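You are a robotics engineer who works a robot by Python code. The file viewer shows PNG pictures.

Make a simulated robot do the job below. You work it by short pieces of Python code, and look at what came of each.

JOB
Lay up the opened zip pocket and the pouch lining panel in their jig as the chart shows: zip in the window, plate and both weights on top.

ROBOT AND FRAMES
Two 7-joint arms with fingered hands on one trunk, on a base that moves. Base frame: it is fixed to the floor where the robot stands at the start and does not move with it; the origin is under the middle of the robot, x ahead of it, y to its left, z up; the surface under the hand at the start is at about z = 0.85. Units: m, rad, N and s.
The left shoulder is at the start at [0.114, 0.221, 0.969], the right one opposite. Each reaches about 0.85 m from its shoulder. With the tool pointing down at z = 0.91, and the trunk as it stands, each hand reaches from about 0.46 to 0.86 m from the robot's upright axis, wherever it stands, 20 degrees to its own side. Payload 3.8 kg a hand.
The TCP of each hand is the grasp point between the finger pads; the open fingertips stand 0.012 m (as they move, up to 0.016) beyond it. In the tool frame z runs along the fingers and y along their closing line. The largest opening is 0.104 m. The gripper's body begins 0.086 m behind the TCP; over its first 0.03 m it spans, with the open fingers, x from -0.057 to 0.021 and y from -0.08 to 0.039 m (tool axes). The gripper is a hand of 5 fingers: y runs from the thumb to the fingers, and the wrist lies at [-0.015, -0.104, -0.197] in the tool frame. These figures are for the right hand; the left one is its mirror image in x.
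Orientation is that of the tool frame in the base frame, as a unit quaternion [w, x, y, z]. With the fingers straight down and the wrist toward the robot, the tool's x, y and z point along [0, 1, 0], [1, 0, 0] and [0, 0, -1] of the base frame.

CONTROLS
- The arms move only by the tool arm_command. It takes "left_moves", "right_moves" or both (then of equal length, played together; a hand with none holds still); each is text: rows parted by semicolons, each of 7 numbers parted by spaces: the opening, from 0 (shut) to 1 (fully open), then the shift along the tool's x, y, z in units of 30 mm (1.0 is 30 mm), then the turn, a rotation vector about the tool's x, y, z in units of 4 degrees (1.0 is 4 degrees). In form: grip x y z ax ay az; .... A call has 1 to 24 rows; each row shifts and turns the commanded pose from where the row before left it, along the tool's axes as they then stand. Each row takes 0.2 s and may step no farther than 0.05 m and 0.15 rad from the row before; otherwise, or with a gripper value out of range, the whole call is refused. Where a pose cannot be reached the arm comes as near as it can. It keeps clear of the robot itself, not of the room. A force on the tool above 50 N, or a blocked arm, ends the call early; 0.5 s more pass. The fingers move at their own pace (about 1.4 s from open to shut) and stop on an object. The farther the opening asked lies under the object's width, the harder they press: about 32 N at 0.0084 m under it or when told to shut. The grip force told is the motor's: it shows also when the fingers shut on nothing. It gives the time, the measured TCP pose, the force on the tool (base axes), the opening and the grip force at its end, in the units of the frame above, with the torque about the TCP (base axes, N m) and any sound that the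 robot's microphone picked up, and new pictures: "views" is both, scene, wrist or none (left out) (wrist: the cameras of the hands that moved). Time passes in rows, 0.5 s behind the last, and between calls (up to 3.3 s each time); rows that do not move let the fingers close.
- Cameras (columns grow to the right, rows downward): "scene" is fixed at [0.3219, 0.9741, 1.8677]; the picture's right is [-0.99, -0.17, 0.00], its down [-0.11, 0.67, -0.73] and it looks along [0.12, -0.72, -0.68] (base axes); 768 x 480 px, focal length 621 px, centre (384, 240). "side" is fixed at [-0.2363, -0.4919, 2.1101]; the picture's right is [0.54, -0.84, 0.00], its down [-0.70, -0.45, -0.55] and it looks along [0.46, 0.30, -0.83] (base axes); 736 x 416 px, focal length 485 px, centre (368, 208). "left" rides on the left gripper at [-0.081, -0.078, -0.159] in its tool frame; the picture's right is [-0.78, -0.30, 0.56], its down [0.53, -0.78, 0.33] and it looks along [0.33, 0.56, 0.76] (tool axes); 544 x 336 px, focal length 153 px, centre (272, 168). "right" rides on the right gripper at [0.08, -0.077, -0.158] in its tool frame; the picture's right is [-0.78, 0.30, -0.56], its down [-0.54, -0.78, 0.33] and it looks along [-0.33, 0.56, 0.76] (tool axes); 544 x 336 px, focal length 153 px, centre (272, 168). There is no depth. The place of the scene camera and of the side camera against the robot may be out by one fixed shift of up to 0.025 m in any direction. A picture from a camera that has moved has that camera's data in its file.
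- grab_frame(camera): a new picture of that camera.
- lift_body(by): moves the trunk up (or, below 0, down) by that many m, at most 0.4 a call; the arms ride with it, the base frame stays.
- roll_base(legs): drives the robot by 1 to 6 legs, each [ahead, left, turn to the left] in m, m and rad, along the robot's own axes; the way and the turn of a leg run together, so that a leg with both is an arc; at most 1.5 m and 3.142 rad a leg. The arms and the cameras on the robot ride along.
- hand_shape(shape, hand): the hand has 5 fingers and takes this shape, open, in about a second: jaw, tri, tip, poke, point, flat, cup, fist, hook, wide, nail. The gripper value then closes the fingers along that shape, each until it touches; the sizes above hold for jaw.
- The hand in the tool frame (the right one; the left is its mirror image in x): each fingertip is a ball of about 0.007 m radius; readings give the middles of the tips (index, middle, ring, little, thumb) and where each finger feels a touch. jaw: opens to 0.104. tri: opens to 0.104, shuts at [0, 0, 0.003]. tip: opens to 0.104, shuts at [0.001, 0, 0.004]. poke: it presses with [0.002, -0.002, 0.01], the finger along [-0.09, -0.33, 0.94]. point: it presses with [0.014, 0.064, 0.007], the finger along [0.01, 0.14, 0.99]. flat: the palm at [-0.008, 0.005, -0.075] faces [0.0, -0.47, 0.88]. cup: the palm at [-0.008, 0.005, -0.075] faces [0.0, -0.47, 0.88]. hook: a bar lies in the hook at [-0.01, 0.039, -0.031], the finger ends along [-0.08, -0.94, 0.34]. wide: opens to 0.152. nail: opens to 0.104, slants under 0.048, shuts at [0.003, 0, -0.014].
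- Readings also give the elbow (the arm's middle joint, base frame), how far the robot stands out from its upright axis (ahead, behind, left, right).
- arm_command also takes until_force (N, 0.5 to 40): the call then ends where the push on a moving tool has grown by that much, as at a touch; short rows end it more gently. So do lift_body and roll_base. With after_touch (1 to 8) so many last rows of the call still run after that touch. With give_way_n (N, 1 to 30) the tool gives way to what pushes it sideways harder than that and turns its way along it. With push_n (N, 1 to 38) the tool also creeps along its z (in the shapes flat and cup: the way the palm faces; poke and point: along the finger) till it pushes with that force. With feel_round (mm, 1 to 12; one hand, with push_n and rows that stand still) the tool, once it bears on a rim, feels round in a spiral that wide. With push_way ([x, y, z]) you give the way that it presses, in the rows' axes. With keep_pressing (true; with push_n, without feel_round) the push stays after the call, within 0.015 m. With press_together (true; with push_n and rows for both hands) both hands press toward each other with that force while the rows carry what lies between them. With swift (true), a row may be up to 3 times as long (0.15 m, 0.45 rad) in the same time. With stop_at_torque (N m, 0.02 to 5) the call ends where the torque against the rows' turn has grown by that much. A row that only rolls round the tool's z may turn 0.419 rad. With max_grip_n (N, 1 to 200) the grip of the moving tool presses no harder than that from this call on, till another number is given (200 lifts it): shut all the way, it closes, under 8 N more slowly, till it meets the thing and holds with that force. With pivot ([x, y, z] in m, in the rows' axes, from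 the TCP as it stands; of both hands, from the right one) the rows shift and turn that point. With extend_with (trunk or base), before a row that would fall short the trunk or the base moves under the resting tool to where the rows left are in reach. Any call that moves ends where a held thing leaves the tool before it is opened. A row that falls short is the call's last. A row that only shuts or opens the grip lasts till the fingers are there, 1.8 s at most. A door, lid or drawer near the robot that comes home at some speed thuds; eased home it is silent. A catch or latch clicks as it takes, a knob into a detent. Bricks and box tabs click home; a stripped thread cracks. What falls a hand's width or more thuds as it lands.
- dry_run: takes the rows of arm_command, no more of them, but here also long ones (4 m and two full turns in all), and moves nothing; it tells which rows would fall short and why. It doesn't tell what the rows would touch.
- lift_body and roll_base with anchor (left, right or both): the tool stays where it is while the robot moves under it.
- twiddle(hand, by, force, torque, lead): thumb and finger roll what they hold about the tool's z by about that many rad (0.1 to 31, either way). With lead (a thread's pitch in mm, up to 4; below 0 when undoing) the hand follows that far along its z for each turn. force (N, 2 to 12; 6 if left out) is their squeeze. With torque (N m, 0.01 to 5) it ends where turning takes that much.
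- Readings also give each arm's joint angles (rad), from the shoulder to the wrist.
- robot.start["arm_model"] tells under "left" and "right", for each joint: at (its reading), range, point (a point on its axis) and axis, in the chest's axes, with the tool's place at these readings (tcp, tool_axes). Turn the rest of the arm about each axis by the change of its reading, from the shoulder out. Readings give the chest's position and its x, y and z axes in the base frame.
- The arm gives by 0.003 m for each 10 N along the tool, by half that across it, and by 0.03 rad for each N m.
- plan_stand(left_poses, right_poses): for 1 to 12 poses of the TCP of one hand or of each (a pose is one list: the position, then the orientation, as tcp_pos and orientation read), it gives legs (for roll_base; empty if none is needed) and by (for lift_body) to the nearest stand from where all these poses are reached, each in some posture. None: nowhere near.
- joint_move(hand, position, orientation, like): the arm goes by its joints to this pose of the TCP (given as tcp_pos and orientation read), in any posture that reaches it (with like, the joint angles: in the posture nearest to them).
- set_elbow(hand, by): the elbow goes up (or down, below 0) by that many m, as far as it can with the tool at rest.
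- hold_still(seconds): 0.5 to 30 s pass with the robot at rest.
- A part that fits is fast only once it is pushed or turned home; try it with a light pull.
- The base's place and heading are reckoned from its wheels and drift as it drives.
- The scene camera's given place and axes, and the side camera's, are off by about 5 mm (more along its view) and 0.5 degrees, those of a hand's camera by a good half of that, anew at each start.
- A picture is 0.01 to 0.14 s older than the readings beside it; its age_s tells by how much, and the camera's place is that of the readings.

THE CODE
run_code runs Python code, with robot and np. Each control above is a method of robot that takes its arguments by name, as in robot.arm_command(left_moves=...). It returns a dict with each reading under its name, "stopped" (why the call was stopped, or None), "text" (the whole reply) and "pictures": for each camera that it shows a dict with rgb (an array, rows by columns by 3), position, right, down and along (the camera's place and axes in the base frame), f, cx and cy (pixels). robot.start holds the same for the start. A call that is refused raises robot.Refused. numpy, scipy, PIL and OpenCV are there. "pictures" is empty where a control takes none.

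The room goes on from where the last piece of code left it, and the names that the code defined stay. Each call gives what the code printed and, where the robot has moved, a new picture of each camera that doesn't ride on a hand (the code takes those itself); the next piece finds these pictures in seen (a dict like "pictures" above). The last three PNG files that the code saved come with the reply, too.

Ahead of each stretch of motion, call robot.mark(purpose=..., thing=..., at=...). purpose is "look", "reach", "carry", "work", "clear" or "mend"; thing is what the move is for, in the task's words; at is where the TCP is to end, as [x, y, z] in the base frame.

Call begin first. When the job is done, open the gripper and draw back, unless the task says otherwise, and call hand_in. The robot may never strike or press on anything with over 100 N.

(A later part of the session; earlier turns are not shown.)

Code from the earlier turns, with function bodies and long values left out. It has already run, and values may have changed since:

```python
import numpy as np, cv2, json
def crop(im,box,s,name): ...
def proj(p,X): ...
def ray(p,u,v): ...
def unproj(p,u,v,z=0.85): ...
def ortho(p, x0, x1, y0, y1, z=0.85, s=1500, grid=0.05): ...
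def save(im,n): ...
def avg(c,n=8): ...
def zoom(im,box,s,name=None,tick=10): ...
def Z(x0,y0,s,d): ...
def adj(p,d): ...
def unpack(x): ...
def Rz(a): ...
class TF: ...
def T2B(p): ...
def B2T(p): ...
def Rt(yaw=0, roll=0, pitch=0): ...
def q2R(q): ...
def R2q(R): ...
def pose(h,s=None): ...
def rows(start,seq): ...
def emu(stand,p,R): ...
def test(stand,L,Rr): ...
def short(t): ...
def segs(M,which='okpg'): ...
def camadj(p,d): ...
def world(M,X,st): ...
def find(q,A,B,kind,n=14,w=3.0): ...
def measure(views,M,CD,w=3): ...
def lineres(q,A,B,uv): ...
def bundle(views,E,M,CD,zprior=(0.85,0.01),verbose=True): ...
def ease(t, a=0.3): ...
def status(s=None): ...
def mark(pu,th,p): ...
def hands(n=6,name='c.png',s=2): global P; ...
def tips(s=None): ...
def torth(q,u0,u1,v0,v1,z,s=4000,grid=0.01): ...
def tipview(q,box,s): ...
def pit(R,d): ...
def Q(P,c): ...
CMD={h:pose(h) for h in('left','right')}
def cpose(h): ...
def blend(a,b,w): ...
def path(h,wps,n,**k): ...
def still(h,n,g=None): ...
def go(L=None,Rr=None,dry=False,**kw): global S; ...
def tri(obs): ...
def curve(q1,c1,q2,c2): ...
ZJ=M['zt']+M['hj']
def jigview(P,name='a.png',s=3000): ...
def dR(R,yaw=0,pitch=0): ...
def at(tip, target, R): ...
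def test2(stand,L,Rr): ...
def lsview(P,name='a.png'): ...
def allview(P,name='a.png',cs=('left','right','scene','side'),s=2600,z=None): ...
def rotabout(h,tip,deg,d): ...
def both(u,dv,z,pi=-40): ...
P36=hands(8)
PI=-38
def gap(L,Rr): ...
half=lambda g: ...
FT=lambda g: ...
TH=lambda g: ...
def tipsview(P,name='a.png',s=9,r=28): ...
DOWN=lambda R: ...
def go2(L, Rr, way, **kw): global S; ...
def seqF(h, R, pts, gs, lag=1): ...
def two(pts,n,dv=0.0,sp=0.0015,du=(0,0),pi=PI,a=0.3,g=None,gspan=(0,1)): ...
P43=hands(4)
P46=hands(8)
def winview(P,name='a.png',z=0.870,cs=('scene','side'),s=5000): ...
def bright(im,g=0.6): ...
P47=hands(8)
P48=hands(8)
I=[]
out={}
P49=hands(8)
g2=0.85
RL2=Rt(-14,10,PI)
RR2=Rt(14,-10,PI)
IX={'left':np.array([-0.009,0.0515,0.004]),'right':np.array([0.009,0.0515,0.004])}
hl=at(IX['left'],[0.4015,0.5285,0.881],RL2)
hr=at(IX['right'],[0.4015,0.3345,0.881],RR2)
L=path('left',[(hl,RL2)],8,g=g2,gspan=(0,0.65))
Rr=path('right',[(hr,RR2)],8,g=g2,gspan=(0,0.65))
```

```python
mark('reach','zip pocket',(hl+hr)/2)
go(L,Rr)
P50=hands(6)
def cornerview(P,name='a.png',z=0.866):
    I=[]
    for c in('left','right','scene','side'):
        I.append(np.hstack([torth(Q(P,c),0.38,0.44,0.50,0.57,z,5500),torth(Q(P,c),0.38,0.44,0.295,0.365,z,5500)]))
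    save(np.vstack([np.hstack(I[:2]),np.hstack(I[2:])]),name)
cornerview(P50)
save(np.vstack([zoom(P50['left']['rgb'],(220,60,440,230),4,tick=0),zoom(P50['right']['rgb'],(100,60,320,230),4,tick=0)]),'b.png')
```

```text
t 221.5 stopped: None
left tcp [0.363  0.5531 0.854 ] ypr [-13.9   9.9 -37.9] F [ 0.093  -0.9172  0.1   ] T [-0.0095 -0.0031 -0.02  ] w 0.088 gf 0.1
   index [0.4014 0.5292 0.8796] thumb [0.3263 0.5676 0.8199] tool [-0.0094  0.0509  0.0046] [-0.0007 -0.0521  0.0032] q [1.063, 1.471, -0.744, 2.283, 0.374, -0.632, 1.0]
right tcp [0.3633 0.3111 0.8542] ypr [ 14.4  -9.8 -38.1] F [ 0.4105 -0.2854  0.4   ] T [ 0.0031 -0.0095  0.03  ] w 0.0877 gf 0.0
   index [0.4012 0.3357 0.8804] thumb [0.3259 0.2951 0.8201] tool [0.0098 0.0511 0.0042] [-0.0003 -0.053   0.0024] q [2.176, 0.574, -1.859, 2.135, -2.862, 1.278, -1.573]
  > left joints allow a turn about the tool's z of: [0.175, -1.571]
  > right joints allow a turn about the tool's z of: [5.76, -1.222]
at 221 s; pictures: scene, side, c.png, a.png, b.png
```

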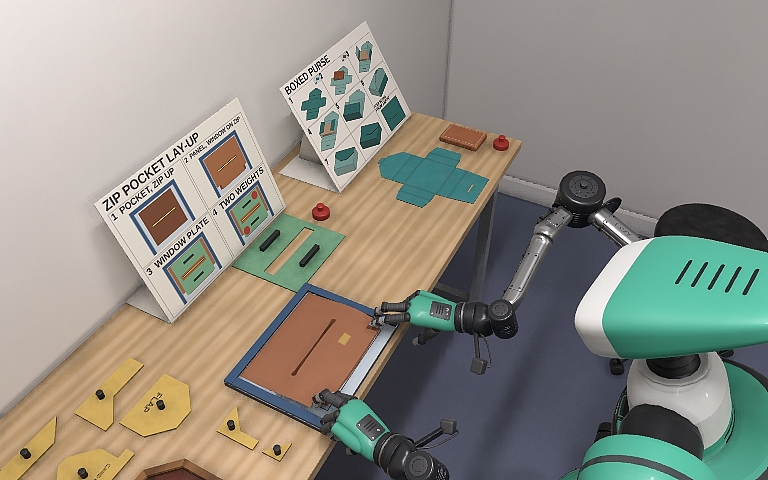

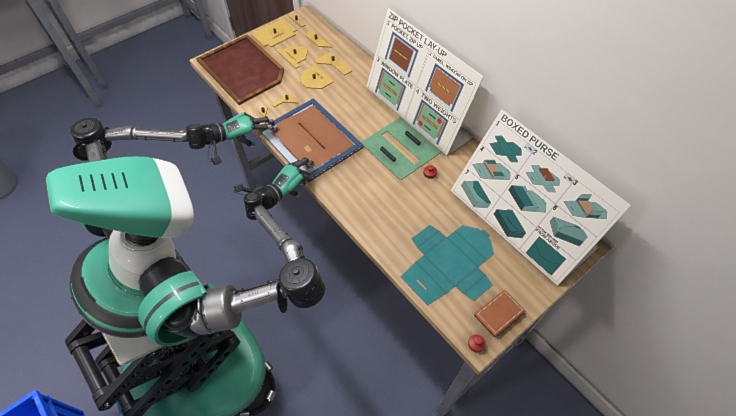

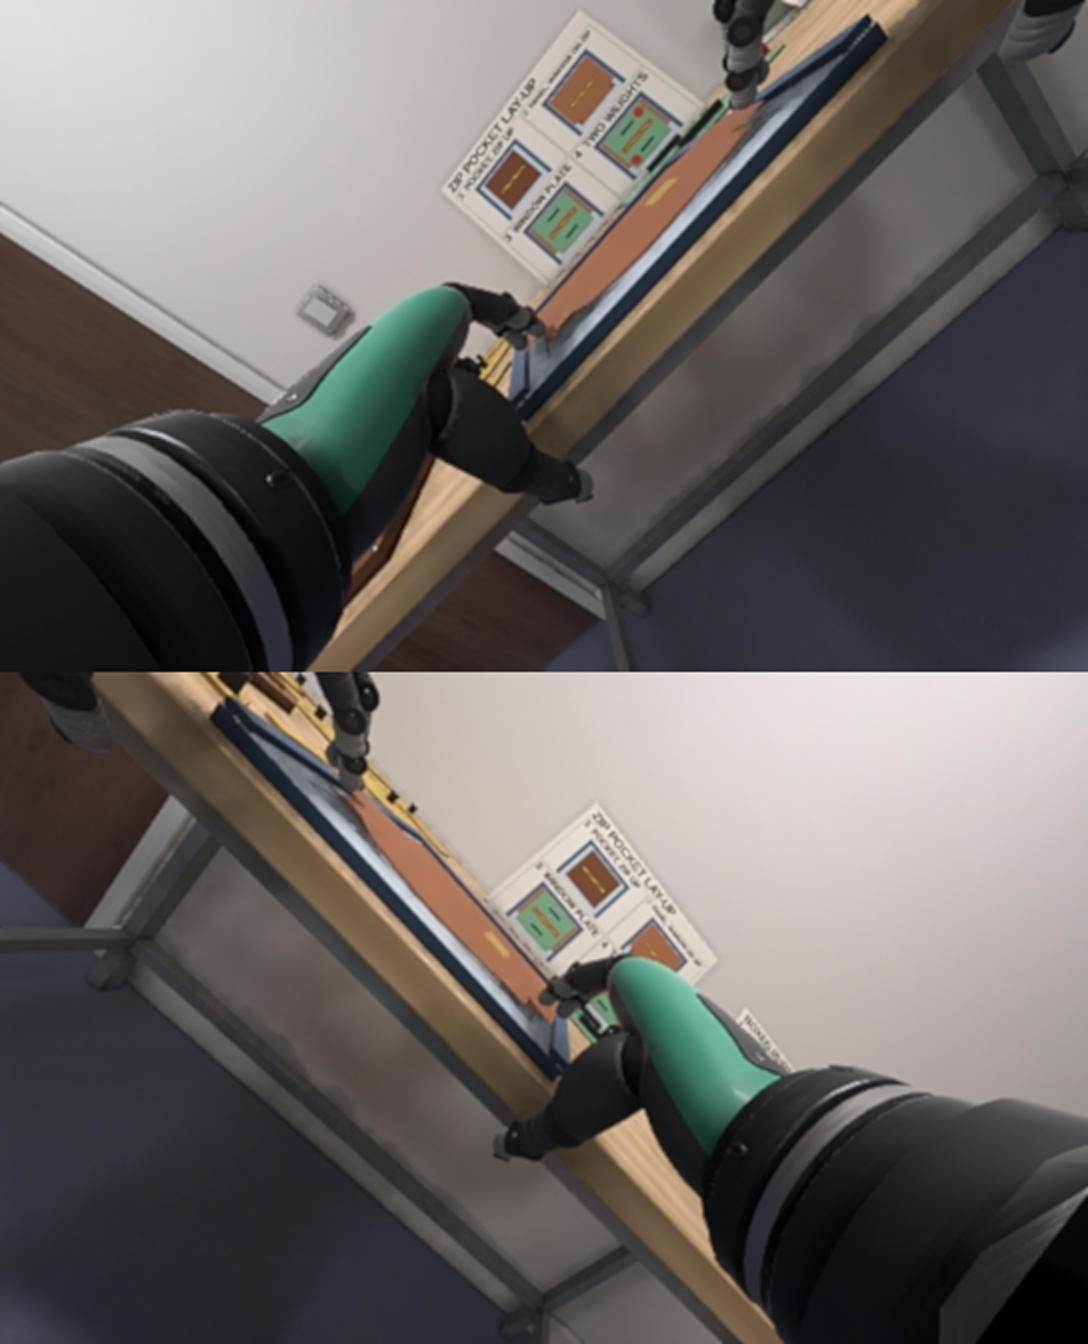

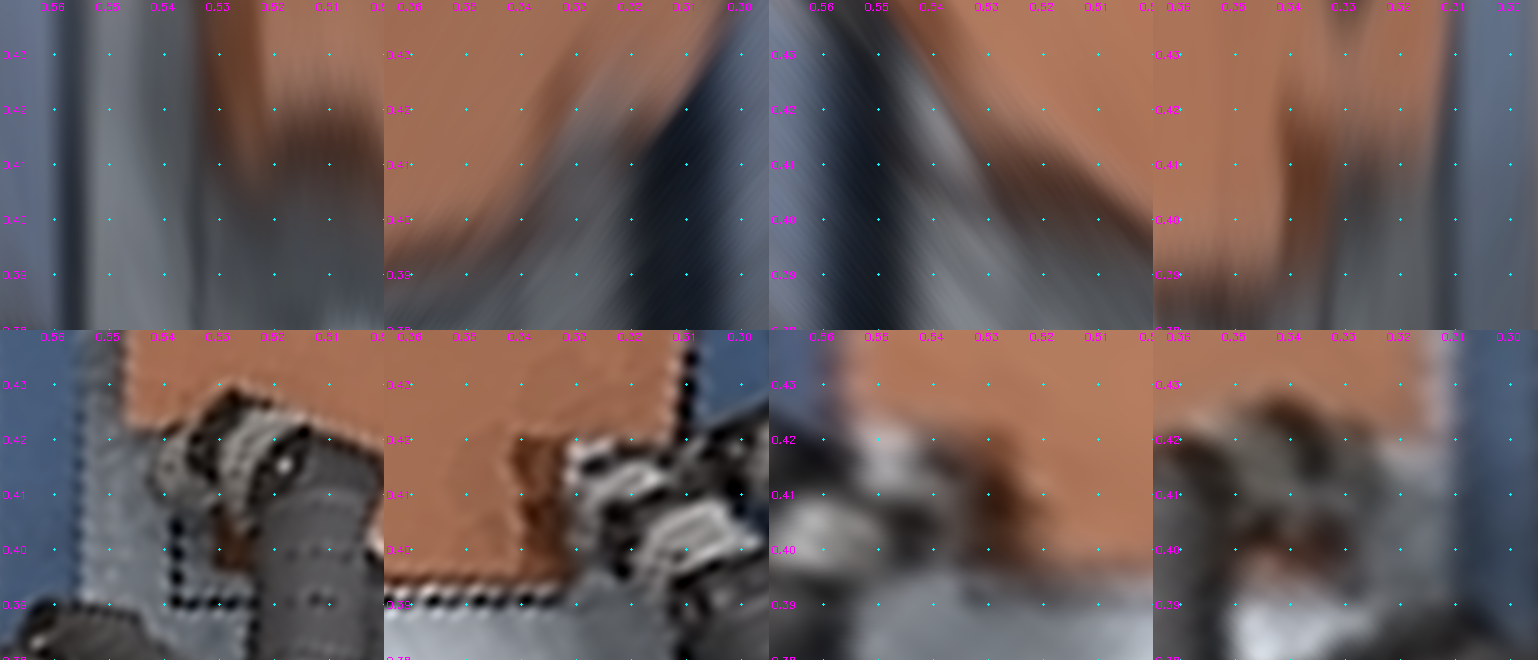

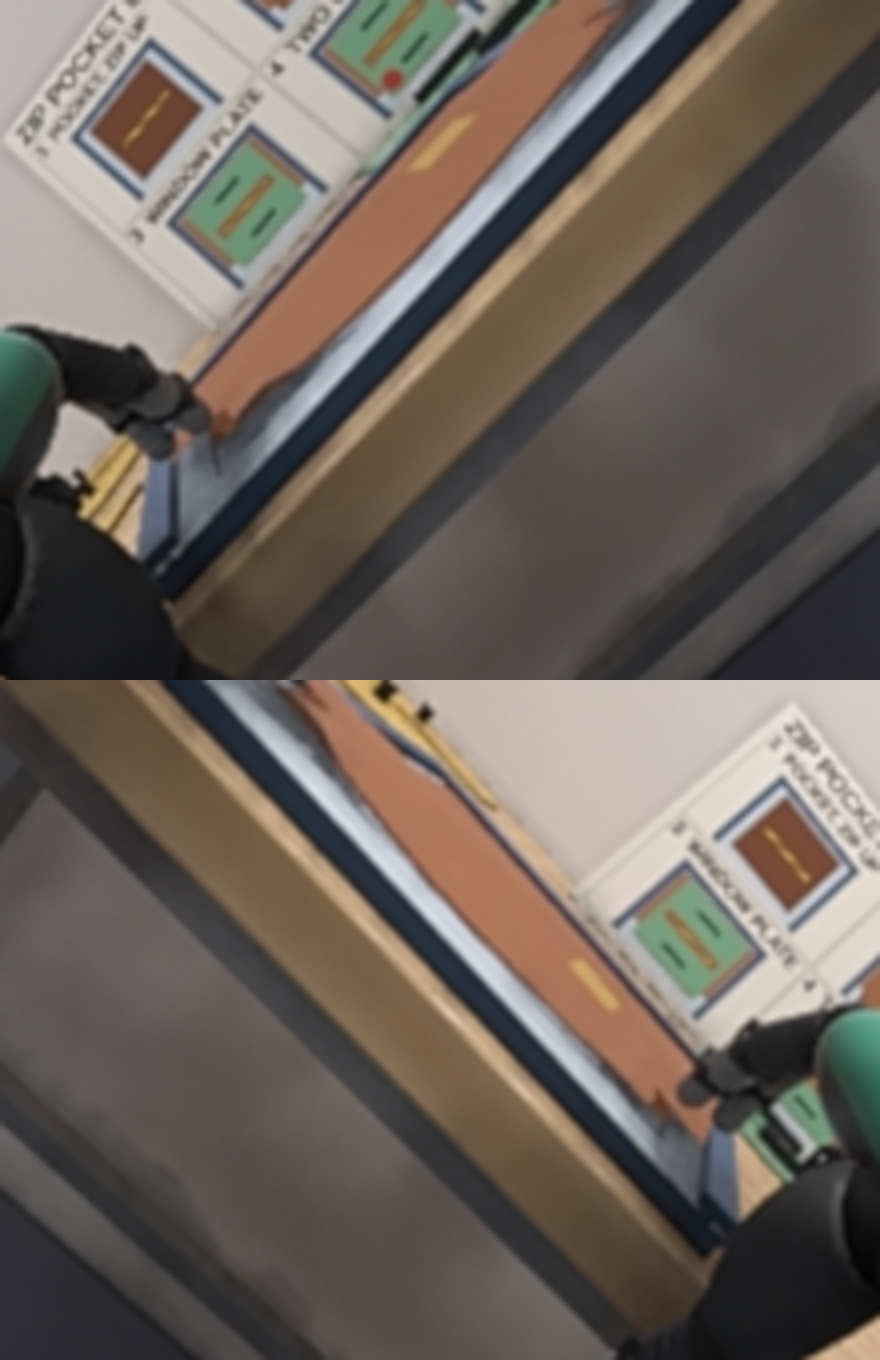

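```python
out={h:path(h,[(B2T(CMD[h][0])+[0.0005,dv,-0.008],CMD[h][1])],2) for h,dv in(('left',-0.0007),('right',0))}
go(out['left'],out['right'])
way=[0,-0.616,0.788]
out={h:still(h,4)+path(h,[(B2T(CMD[h][0])+[0.0052,0,0],CMD[h][1])],4) for h in('left','right')}
mark('work','zip pocket',(B2T(out['left'][-1][1])+B2T(out['right'][-1][1]))/2)
go2(out['left'],out['right'],way,push_n=3.5)
P51=hands(8)
winview(P51,'a.png')
save(np.vstack([np.hstack([torth(Q(Pk,c),0.375,0.435,0.31,0.555,0.865,3200) for c in('scene','side')]) for Pk in(P50,P51)]),'b.png')
```

```text
t 222.4 stopped: None
left tcp [0.3634 0.5518 0.8462] ypr [-13.9   9.9 -37.9] F [-0.8538  0.0333 -0.1   ] T [ 0.0253 -0.0127  0.    ] w 0.088 gf 0.0
   index [0.4017 0.5279 0.8718] thumb [0.3266 0.5663 0.8121] tool [-0.0094  0.0509  0.0046] [-0.0007 -0.0521  0.0032] q [1.049, 1.463, -0.75, 2.278, 0.337, -0.627, 1.019]
right tcp [0.3637 0.3094 0.8458] ypr [ 14.3 -10.2 -38.2] F [0.2534 0.1892 0.5   ] T [-0.0063  0.019   0.01  ] w 0.0877 gf 0.1
   index [0.4015 0.3341 0.8719] thumb [0.3264 0.2933 0.8117] tool [0.0098 0.0511 0.0042] [-0.0003 -0.053   0.0024] q [2.239, 0.552, -1.939, 2.133, -2.864, 1.262, -1.506]
  > left joints allow a turn about the tool's z of: [0.175, -1.571]
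  > right joints allow a turn about the tool's z of: [5.76, -1.222]
t 224.5 stopped: None
left tcp [0.3685 0.5517 0.8406] ypr [-13.9  10.  -38.4] F [-1.2027 -0.5036  4.    ] T [-0.0731 -0.1611 -0.06  ] w 0.0869 gf 0.1
   index [0.4066 0.5283 0.8687] thumb [0.332  0.5662 0.8062] tool [-0.0085  0.0521  0.0029] [-0.0007 -0.0521  0.0032] q [1.033, 1.445, -0.754, 2.258, 0.302, -0.611, 1.03]
right tcp [0.3686 0.3079 0.8408] ypr [ 14.4 -10.2 -38.6] F [-1.2618  1.5837  1.9   ] T [ 0.006  -0.1455  0.11  ] w 0.0887 gf 0.1
   index [0.4079 0.3326 0.8683] thumb [0.3315 0.2917 0.8065] tool [0.0091 0.053  0.0044] [-0.0003 -0.053   0.0024] q [2.243, 0.545, -1.969, 2.119, -2.885, 1.244, -1.48]
  > left_touch: [[-0.0095, 0.0478, 0.0073], -, -, -, -]
  > right_touch: [-, [-0.0126, 0.0479, 0.0061], -, -, -]
  > left joints allow a turn about the tool's z of: [0.175, -1.571]
  > right joints allow a turn about the tool's z of: [5.76, -1.222]
at 225 s; pictures: scene, side, c.png, a.png, b.png
```

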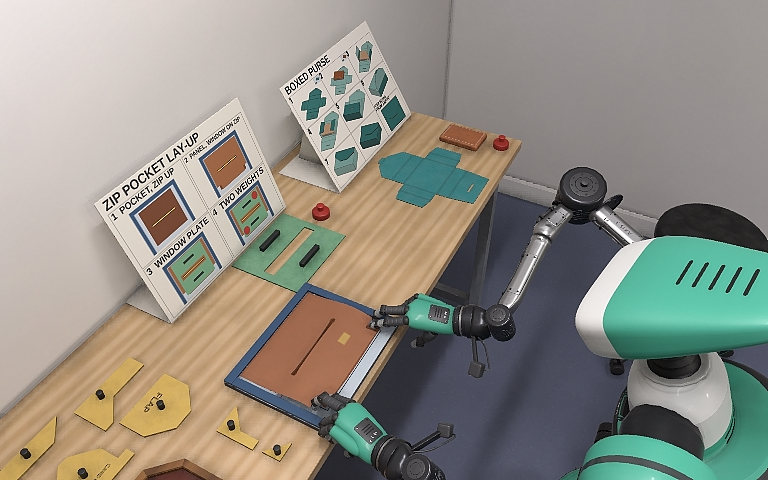

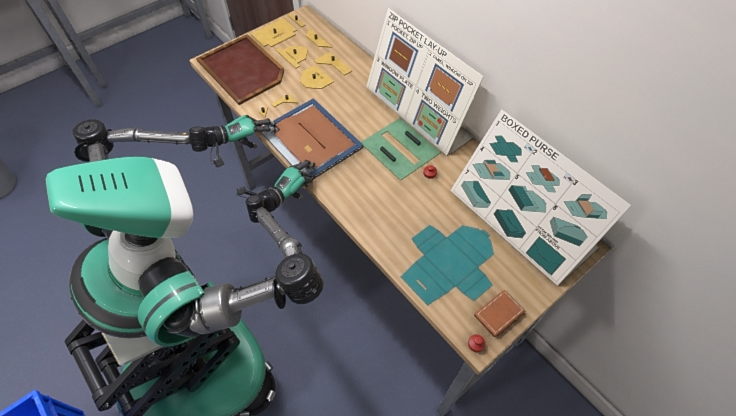

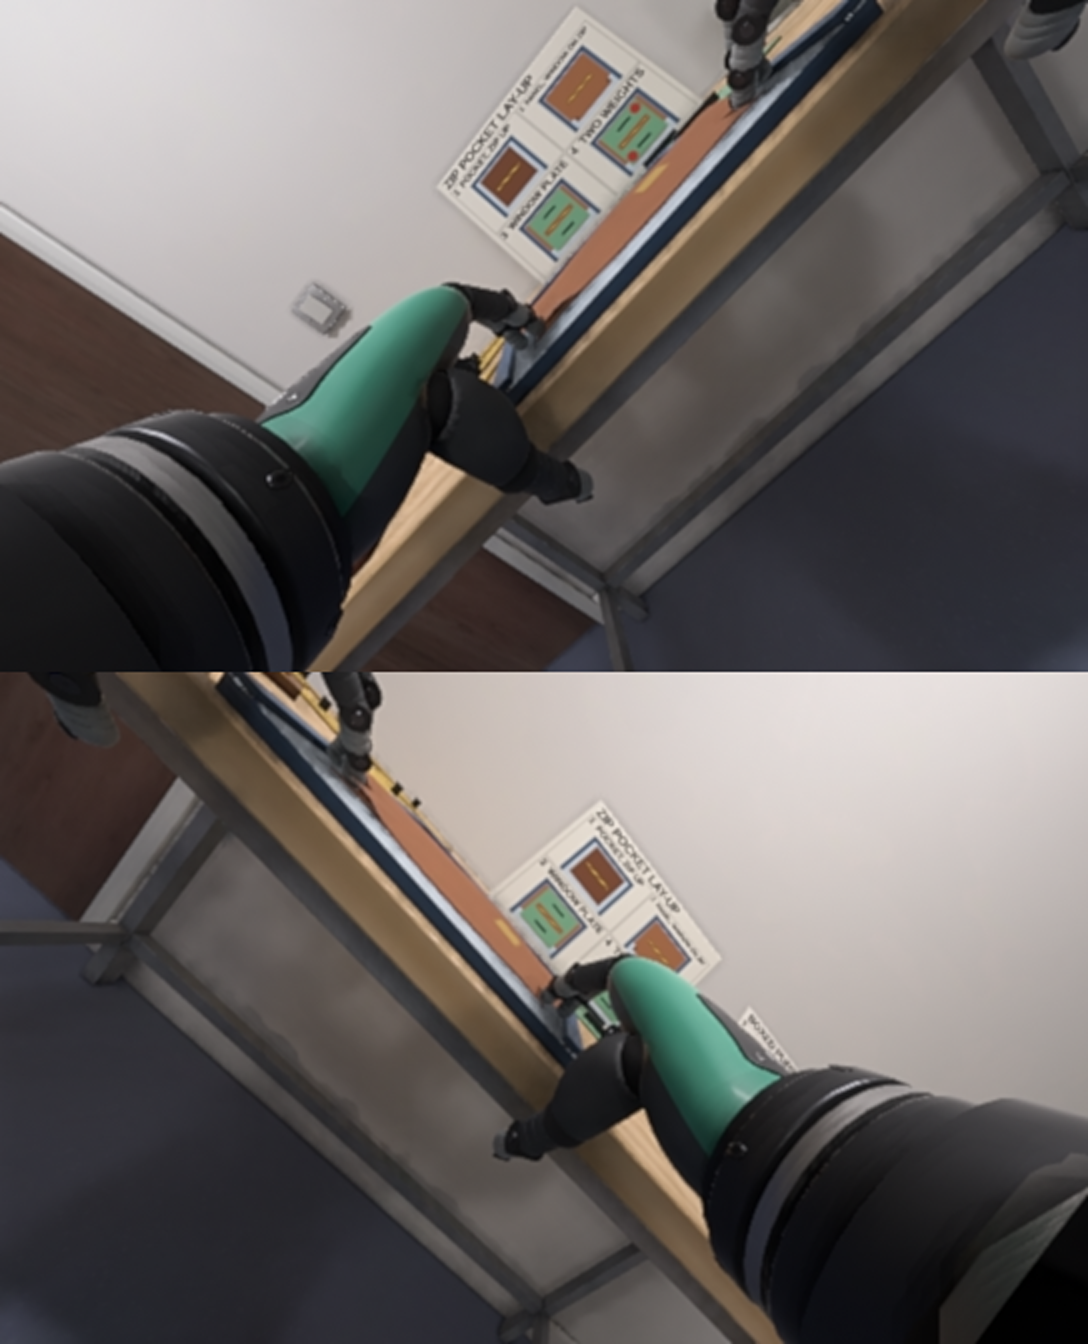

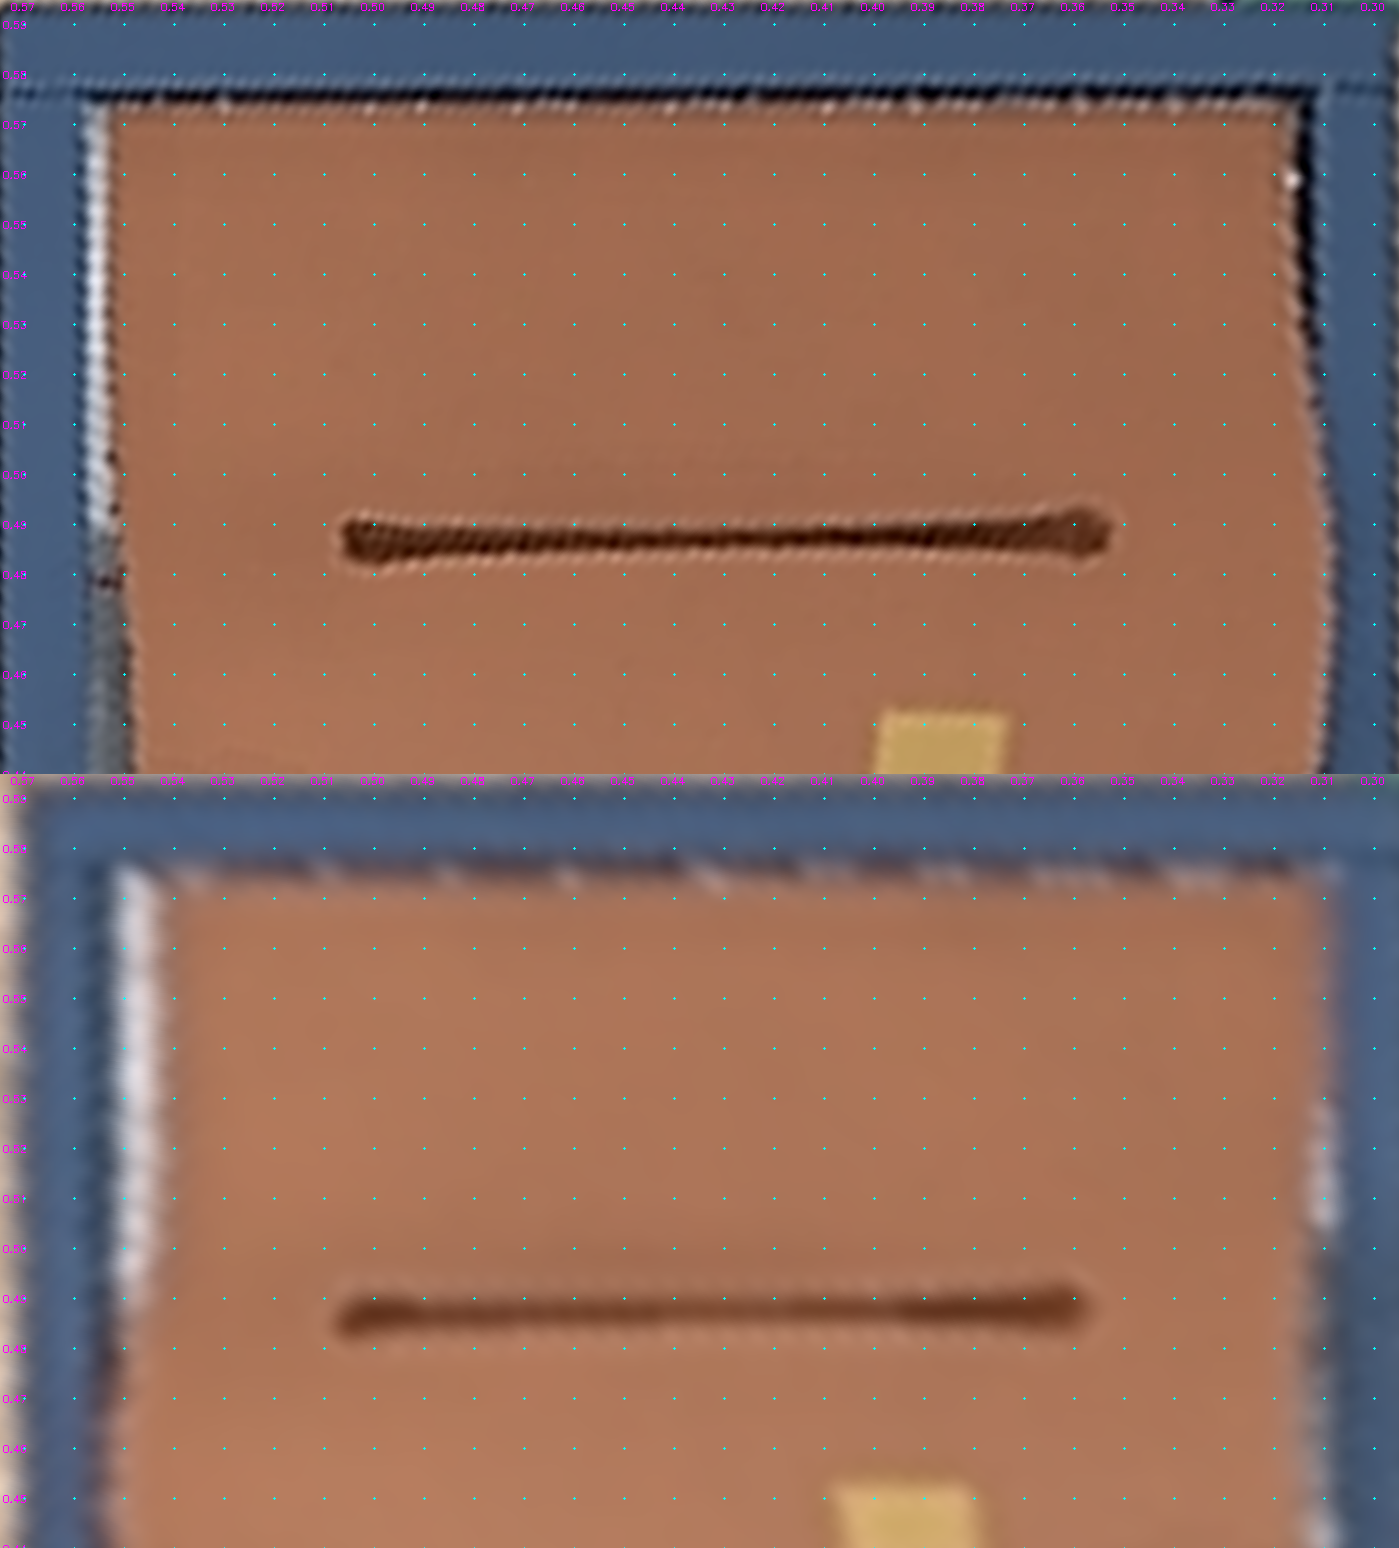

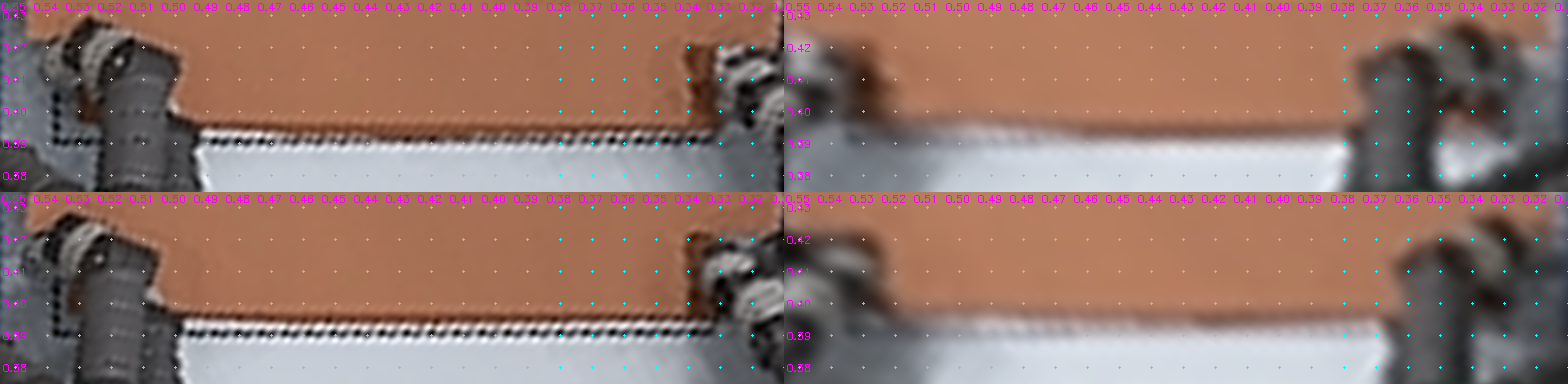

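```python
I=[torth(Q(P36,'scene'),0.59,0.80,0.03,0.335,0.852,2500),torth(Q(P36,'side'),0.59,0.80,0.03,0.335,0.852,2500),torth(Q(P43,'left'),0.59,0.80,0.03,0.335,0.852,2500),torth(Q(P43,'right'),0.59,0.80,0.03,0.335,0.852,2500)]
save(np.vstack([np.hstack(I[:2]),np.hstack(I[2:])]),'a.png')
save(np.vstack([np.hstack([zoom(P36['scene']['rgb'],(228,195,352,290),6),zoom(P36['side']['rgb'],(340,105,464,200),6)]),np.hstack([zoom(P43['left']['rgb'],(410,85,534,180),6),zoom(P43['right']['rgb'],(225,230,349,325),6)])]),'b.png')
```

```text
at 225 s; pictures: a.png, b.png
```

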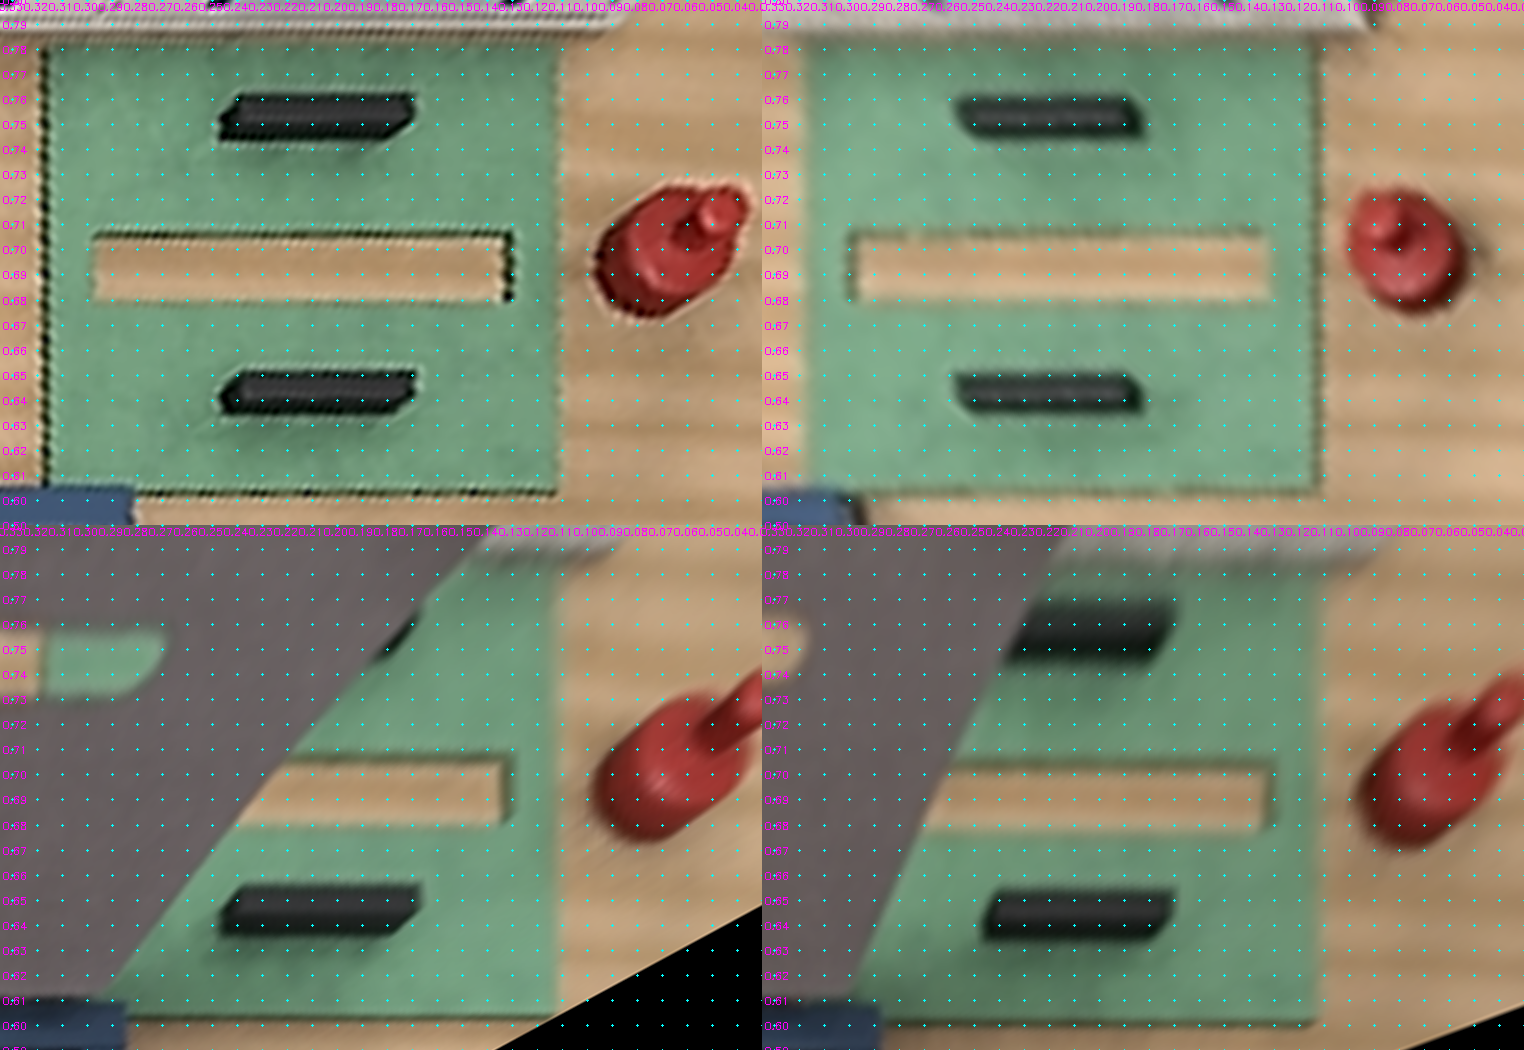

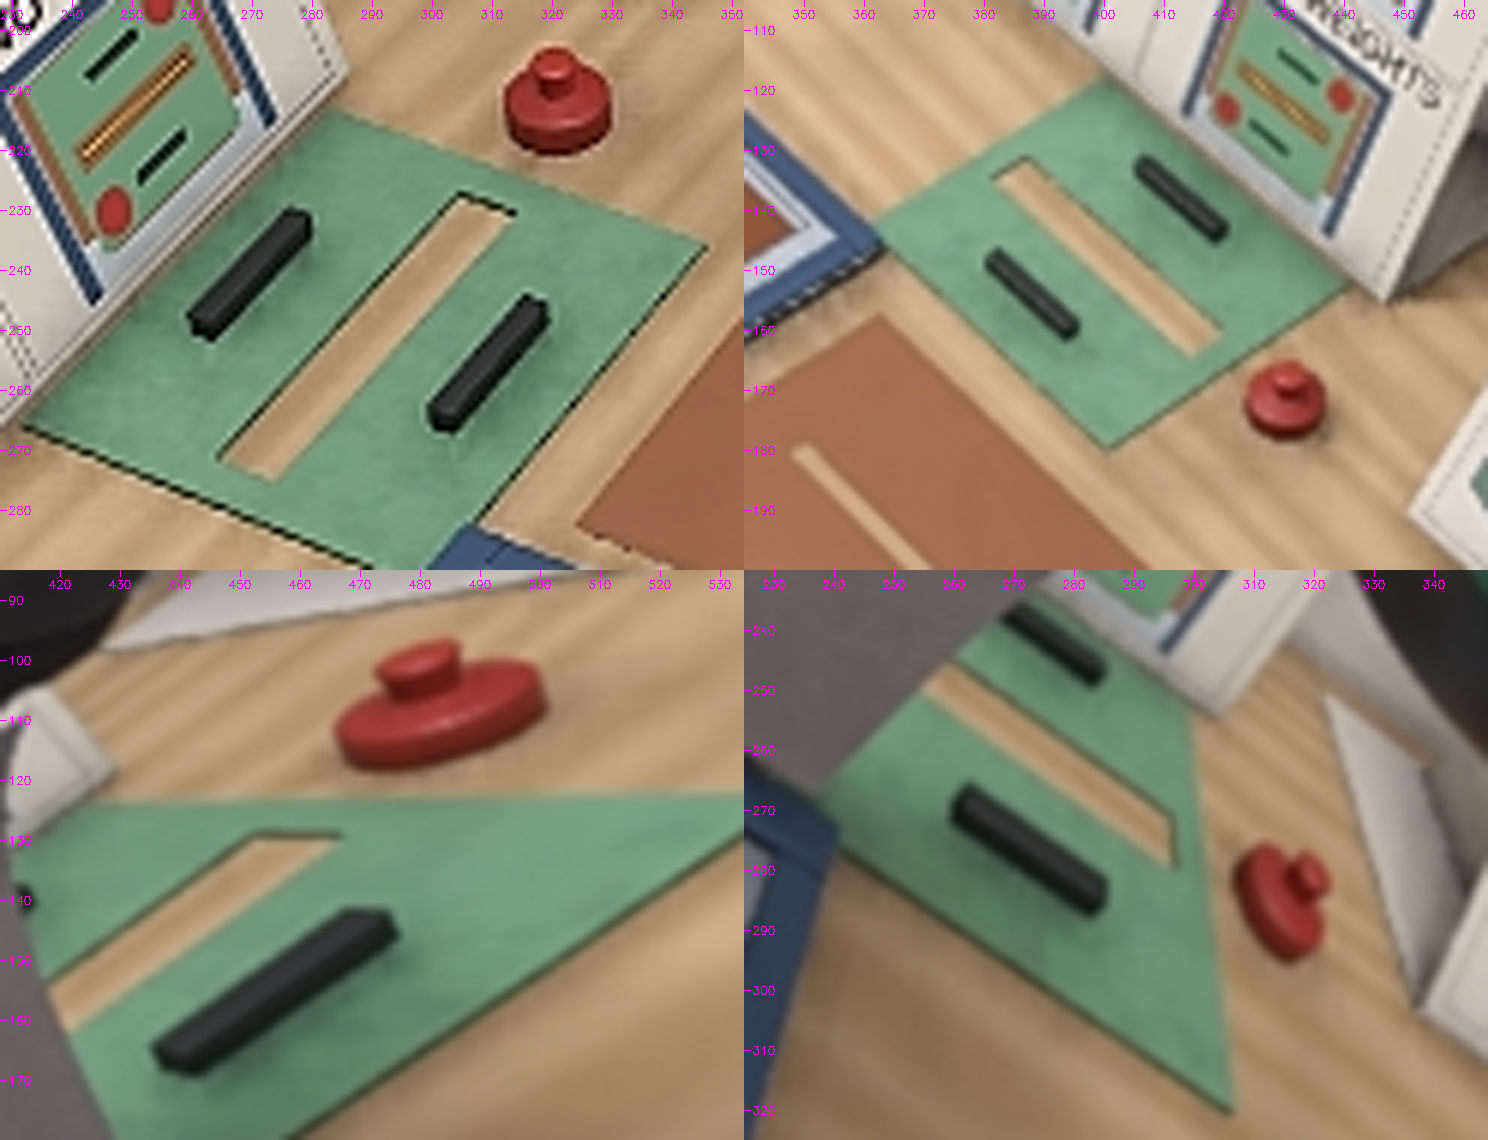

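```python
I=[torth(Q(P36,c),0.355,0.46,-0.47,-0.36,z,5000) for z in(0.864,0.880) for c in('scene','side')]
J=[torth(Q(P36,c),0.645,0.75,0.02,0.13,z,5000) for z in(0.864,0.880) for c in('scene','side')]
save(np.vstack([np.hstack(I[:2]),np.hstack(I[2:])]),'a.png'); save(np.vstack([np.hstack(J[:2]),np.hstack(J[2:])]),'b.png')
R00=Rt(0,0,0)
WR=[([0.65,0.22,0.97],R00),([0.693,0.214,0.86],R00),([0.68,0.214,0.90],R00),([0.4835,0.433,0.91],R00),([0.4835,0.433,0.872],R00),([0.4835,0.433,0.93],R00),
    ([0.6935,0.076,0.93],Rt(-10)),([0.6935,0.076,0.872],Rt(-10)),([0.5455,0.363,0.93],Rt(0)),([0.5455,0.363,0.89],Rt(0)),([0.403,-0.415,0.93],Rt(-40)),([0.403,-0.415,0.872],Rt(-40)),([0.4215,0.503,0.93],Rt(35)),([0.4215,0.503,0.89],Rt(35))]
Lp=([0.52,0.76,0.97],Rt(-14,0,-30))
for st in((-0.059,0.299,0),(-0.07,0.299,0),(-0.059,0.25,0)):
    print(st,test2(st,[Lp]*8,WR[:8])); print('   ',test2(st,[Lp]*7,WR[7:]))
```

```text
(-0.059, 0.299, 0) every row is in reach
    every row is in reach
(-0.07, 0.299, 0) every row is in reach
    every row is in reach
(-0.059, 0.25, 0) every row is in reach
    every row is in reach
at 225 s; pictures: scene, side, a.png, b.png
```

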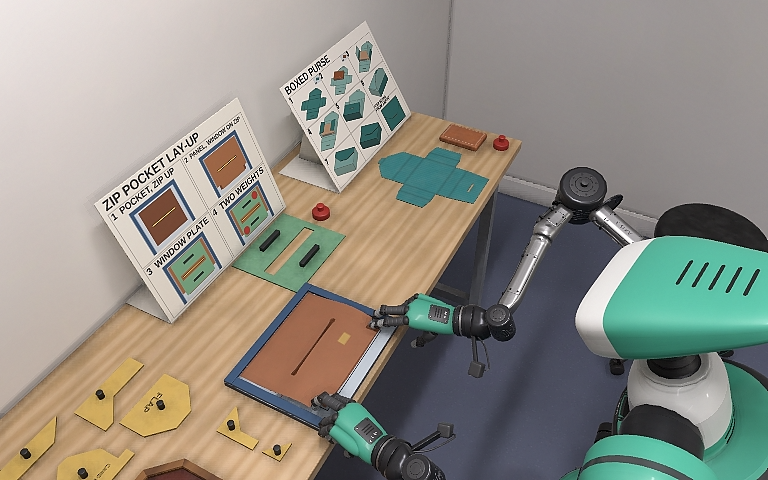

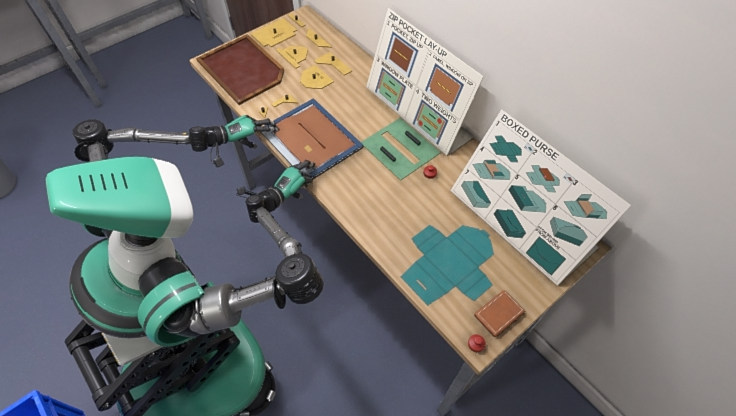

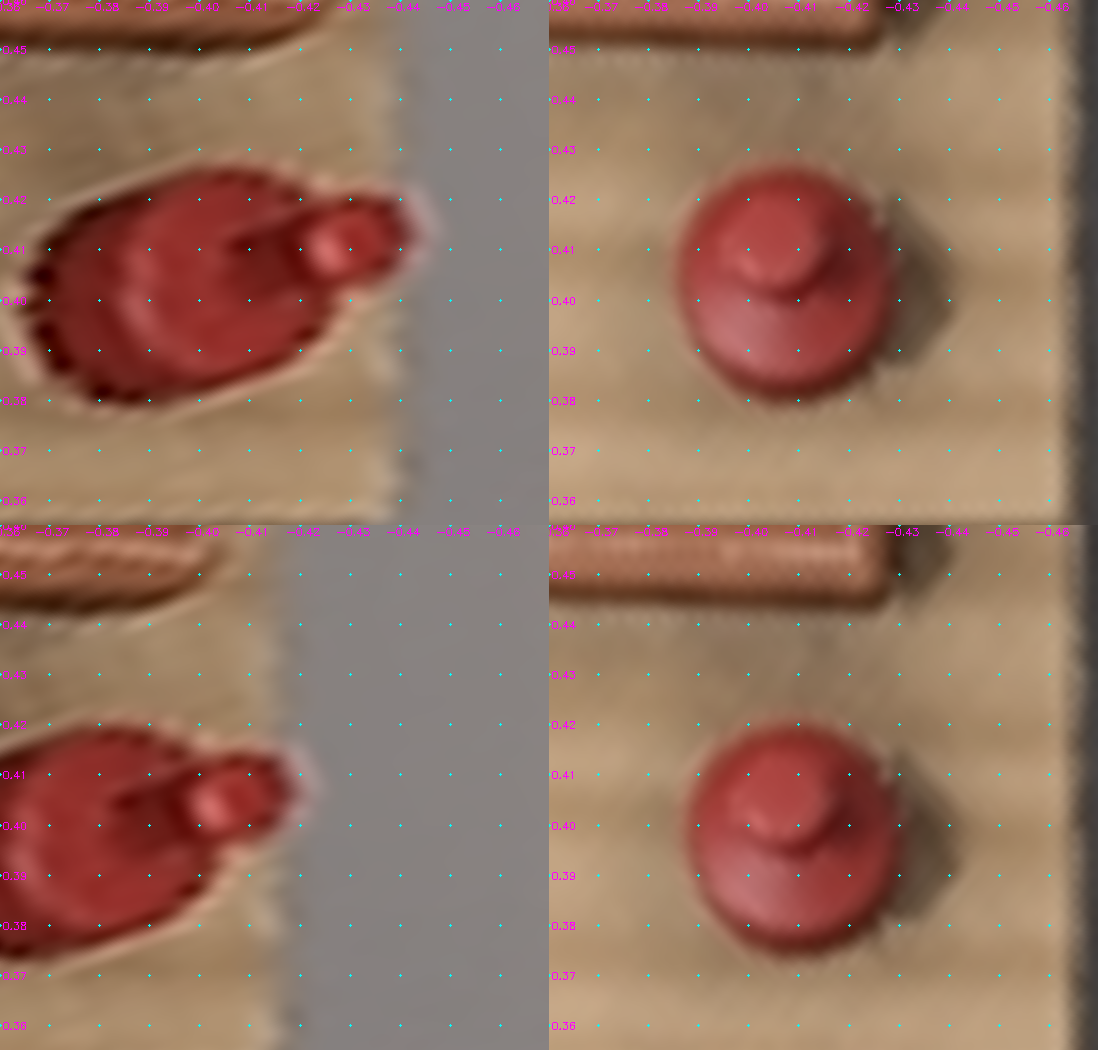

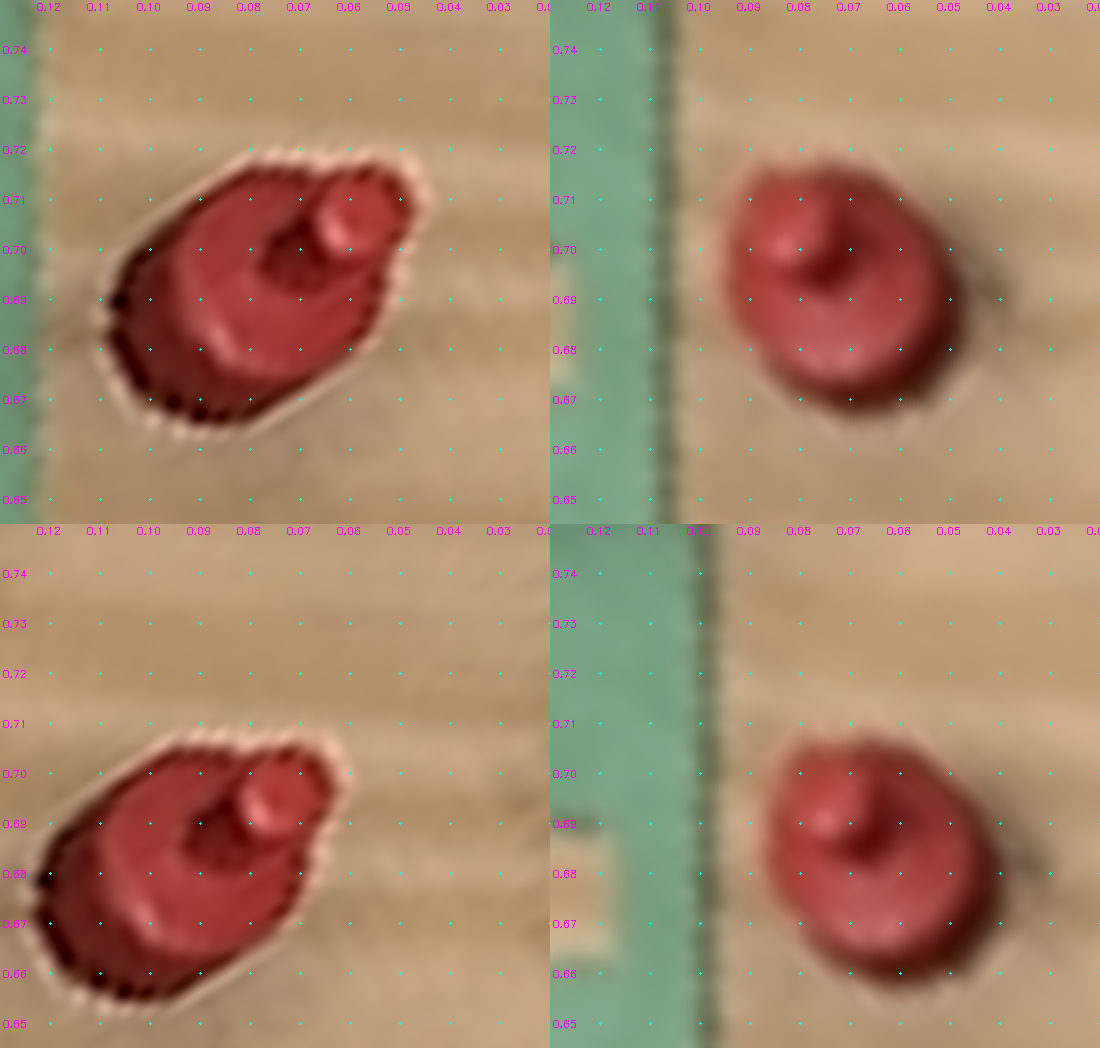

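```python
pl=B2T(CMD['left'][0]); pr=B2T(CMD['right'][0])
l1=path('left',[(pl+[0,0,0.006],CMD['left'][1])],1); r1=path('right',[(pr+[0,0,0.006],CMD['right'][1])],1)
L=l1+path('left',[(pl+[0,0,0.025],CMD['left'][1]),([0.36,0.60,0.92],Rt(-14,6,-35)),([0.33,0.75,0.97],Rt(-14,0,-30))],12,start=l1[-1][1:],g=1.0,gspan=(0.4,1))
Rr=r1+path('right',[(pr+[0,0,0.025],CMD['right'][1]),([0.385,0.29,0.925],Rt(10,-6,-26)),([0.46,0.22,0.965],R00)],12,start=r1[-1][1:],g=1.0,gspan=(0.5,1))
for (g,p,R) in Rr: print(round(g,2),B2T(p+R@FT(g)),B2T(p+R@TH(g)))
go(L,Rr,dry=True)
mark('clear','zip pocket',[0.46,0.22,0.965])
go(L,Rr)
P52=hands(8)
allview(P52,z=0.867)
winview(P52,'b.png',cs=('scene','right'))
```

```text
0.85 [0.4095 0.3245 0.8736] [0.3332 0.2941 0.812 ]
0.85 [0.4095 0.3245 0.8783] [0.3332 0.2941 0.8167]
0.85 [0.4095 0.3245 0.8916] [0.3332 0.2941 0.83  ]
0.85 [0.4125 0.3218 0.9079] [0.3325 0.2935 0.8502]
0.85 [0.4201 0.3135 0.9275] [0.3351 0.2885 0.8756]
0.85 [0.4299 0.3024 0.942 ] [0.3403 0.281  0.8968]
0.85 [0.4408 0.2906 0.9501] [0.3467 0.2733 0.9129]
0.88 [0.4554 0.277  0.9572] [0.3553 0.2635 0.9279]
0.9 [0.4725 0.2613 0.9621] [0.3671 0.2518 0.9415]
0.93 [0.4906 0.2445 0.964 ] [0.381  0.2391 0.9523]
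0.95 [0.5052 0.2312 0.9632] [0.3925 0.2288 0.9584]
0.97 [0.5149 0.2229 0.9617] [0.3994 0.2222 0.9612]
1.0 [0.519 0.22  0.961] [0.401 0.22  0.962]
left max step 0.0304
right max step 0.0242
every row is in reach
t 227.6 stopped: None
left tcp [0.3311 0.7491 0.968 ] ypr [-14.3  -0.1 -29.9] F [ 0.3778 -0.8229 -0.1   ] T [-0.0032 -0.0221 -0.01  ] w 0.0963 gf 0.1
   index [0.3773 0.7286 0.9923] thumb [0.2823 0.762  0.9377] tool [-0.0085  0.0553  0.0038] [ 0.0004 -0.0588  0.0011] q [1.34, 1.833, -0.742, 1.833, 2.056, -0.611, -0.295]
right tcp [0.4604 0.221  0.9644] ypr [ 0.5  0.1 -0.3] F [-0.662   1.0449  0.6   ] T [-0.0063  0.019   0.01  ] w 0.1022 gf 0.1
   index [0.5191 0.2308 0.9615] thumb [0.401  0.2211 0.9628] tool [0.0093 0.0588 0.0032] [ 0.0006 -0.0594  0.0013] q [2.414, 0.421, -1.717, 1.239, -1.66, 1.306, -2.299]
  > left joints allow a turn about the tool's z of: [2.618, -3.491]
  > right joints allow a turn about the tool's z of: [1.222, -0.524]
at 249 s; pictures: scene, side, c.png, a.png, b.png
```

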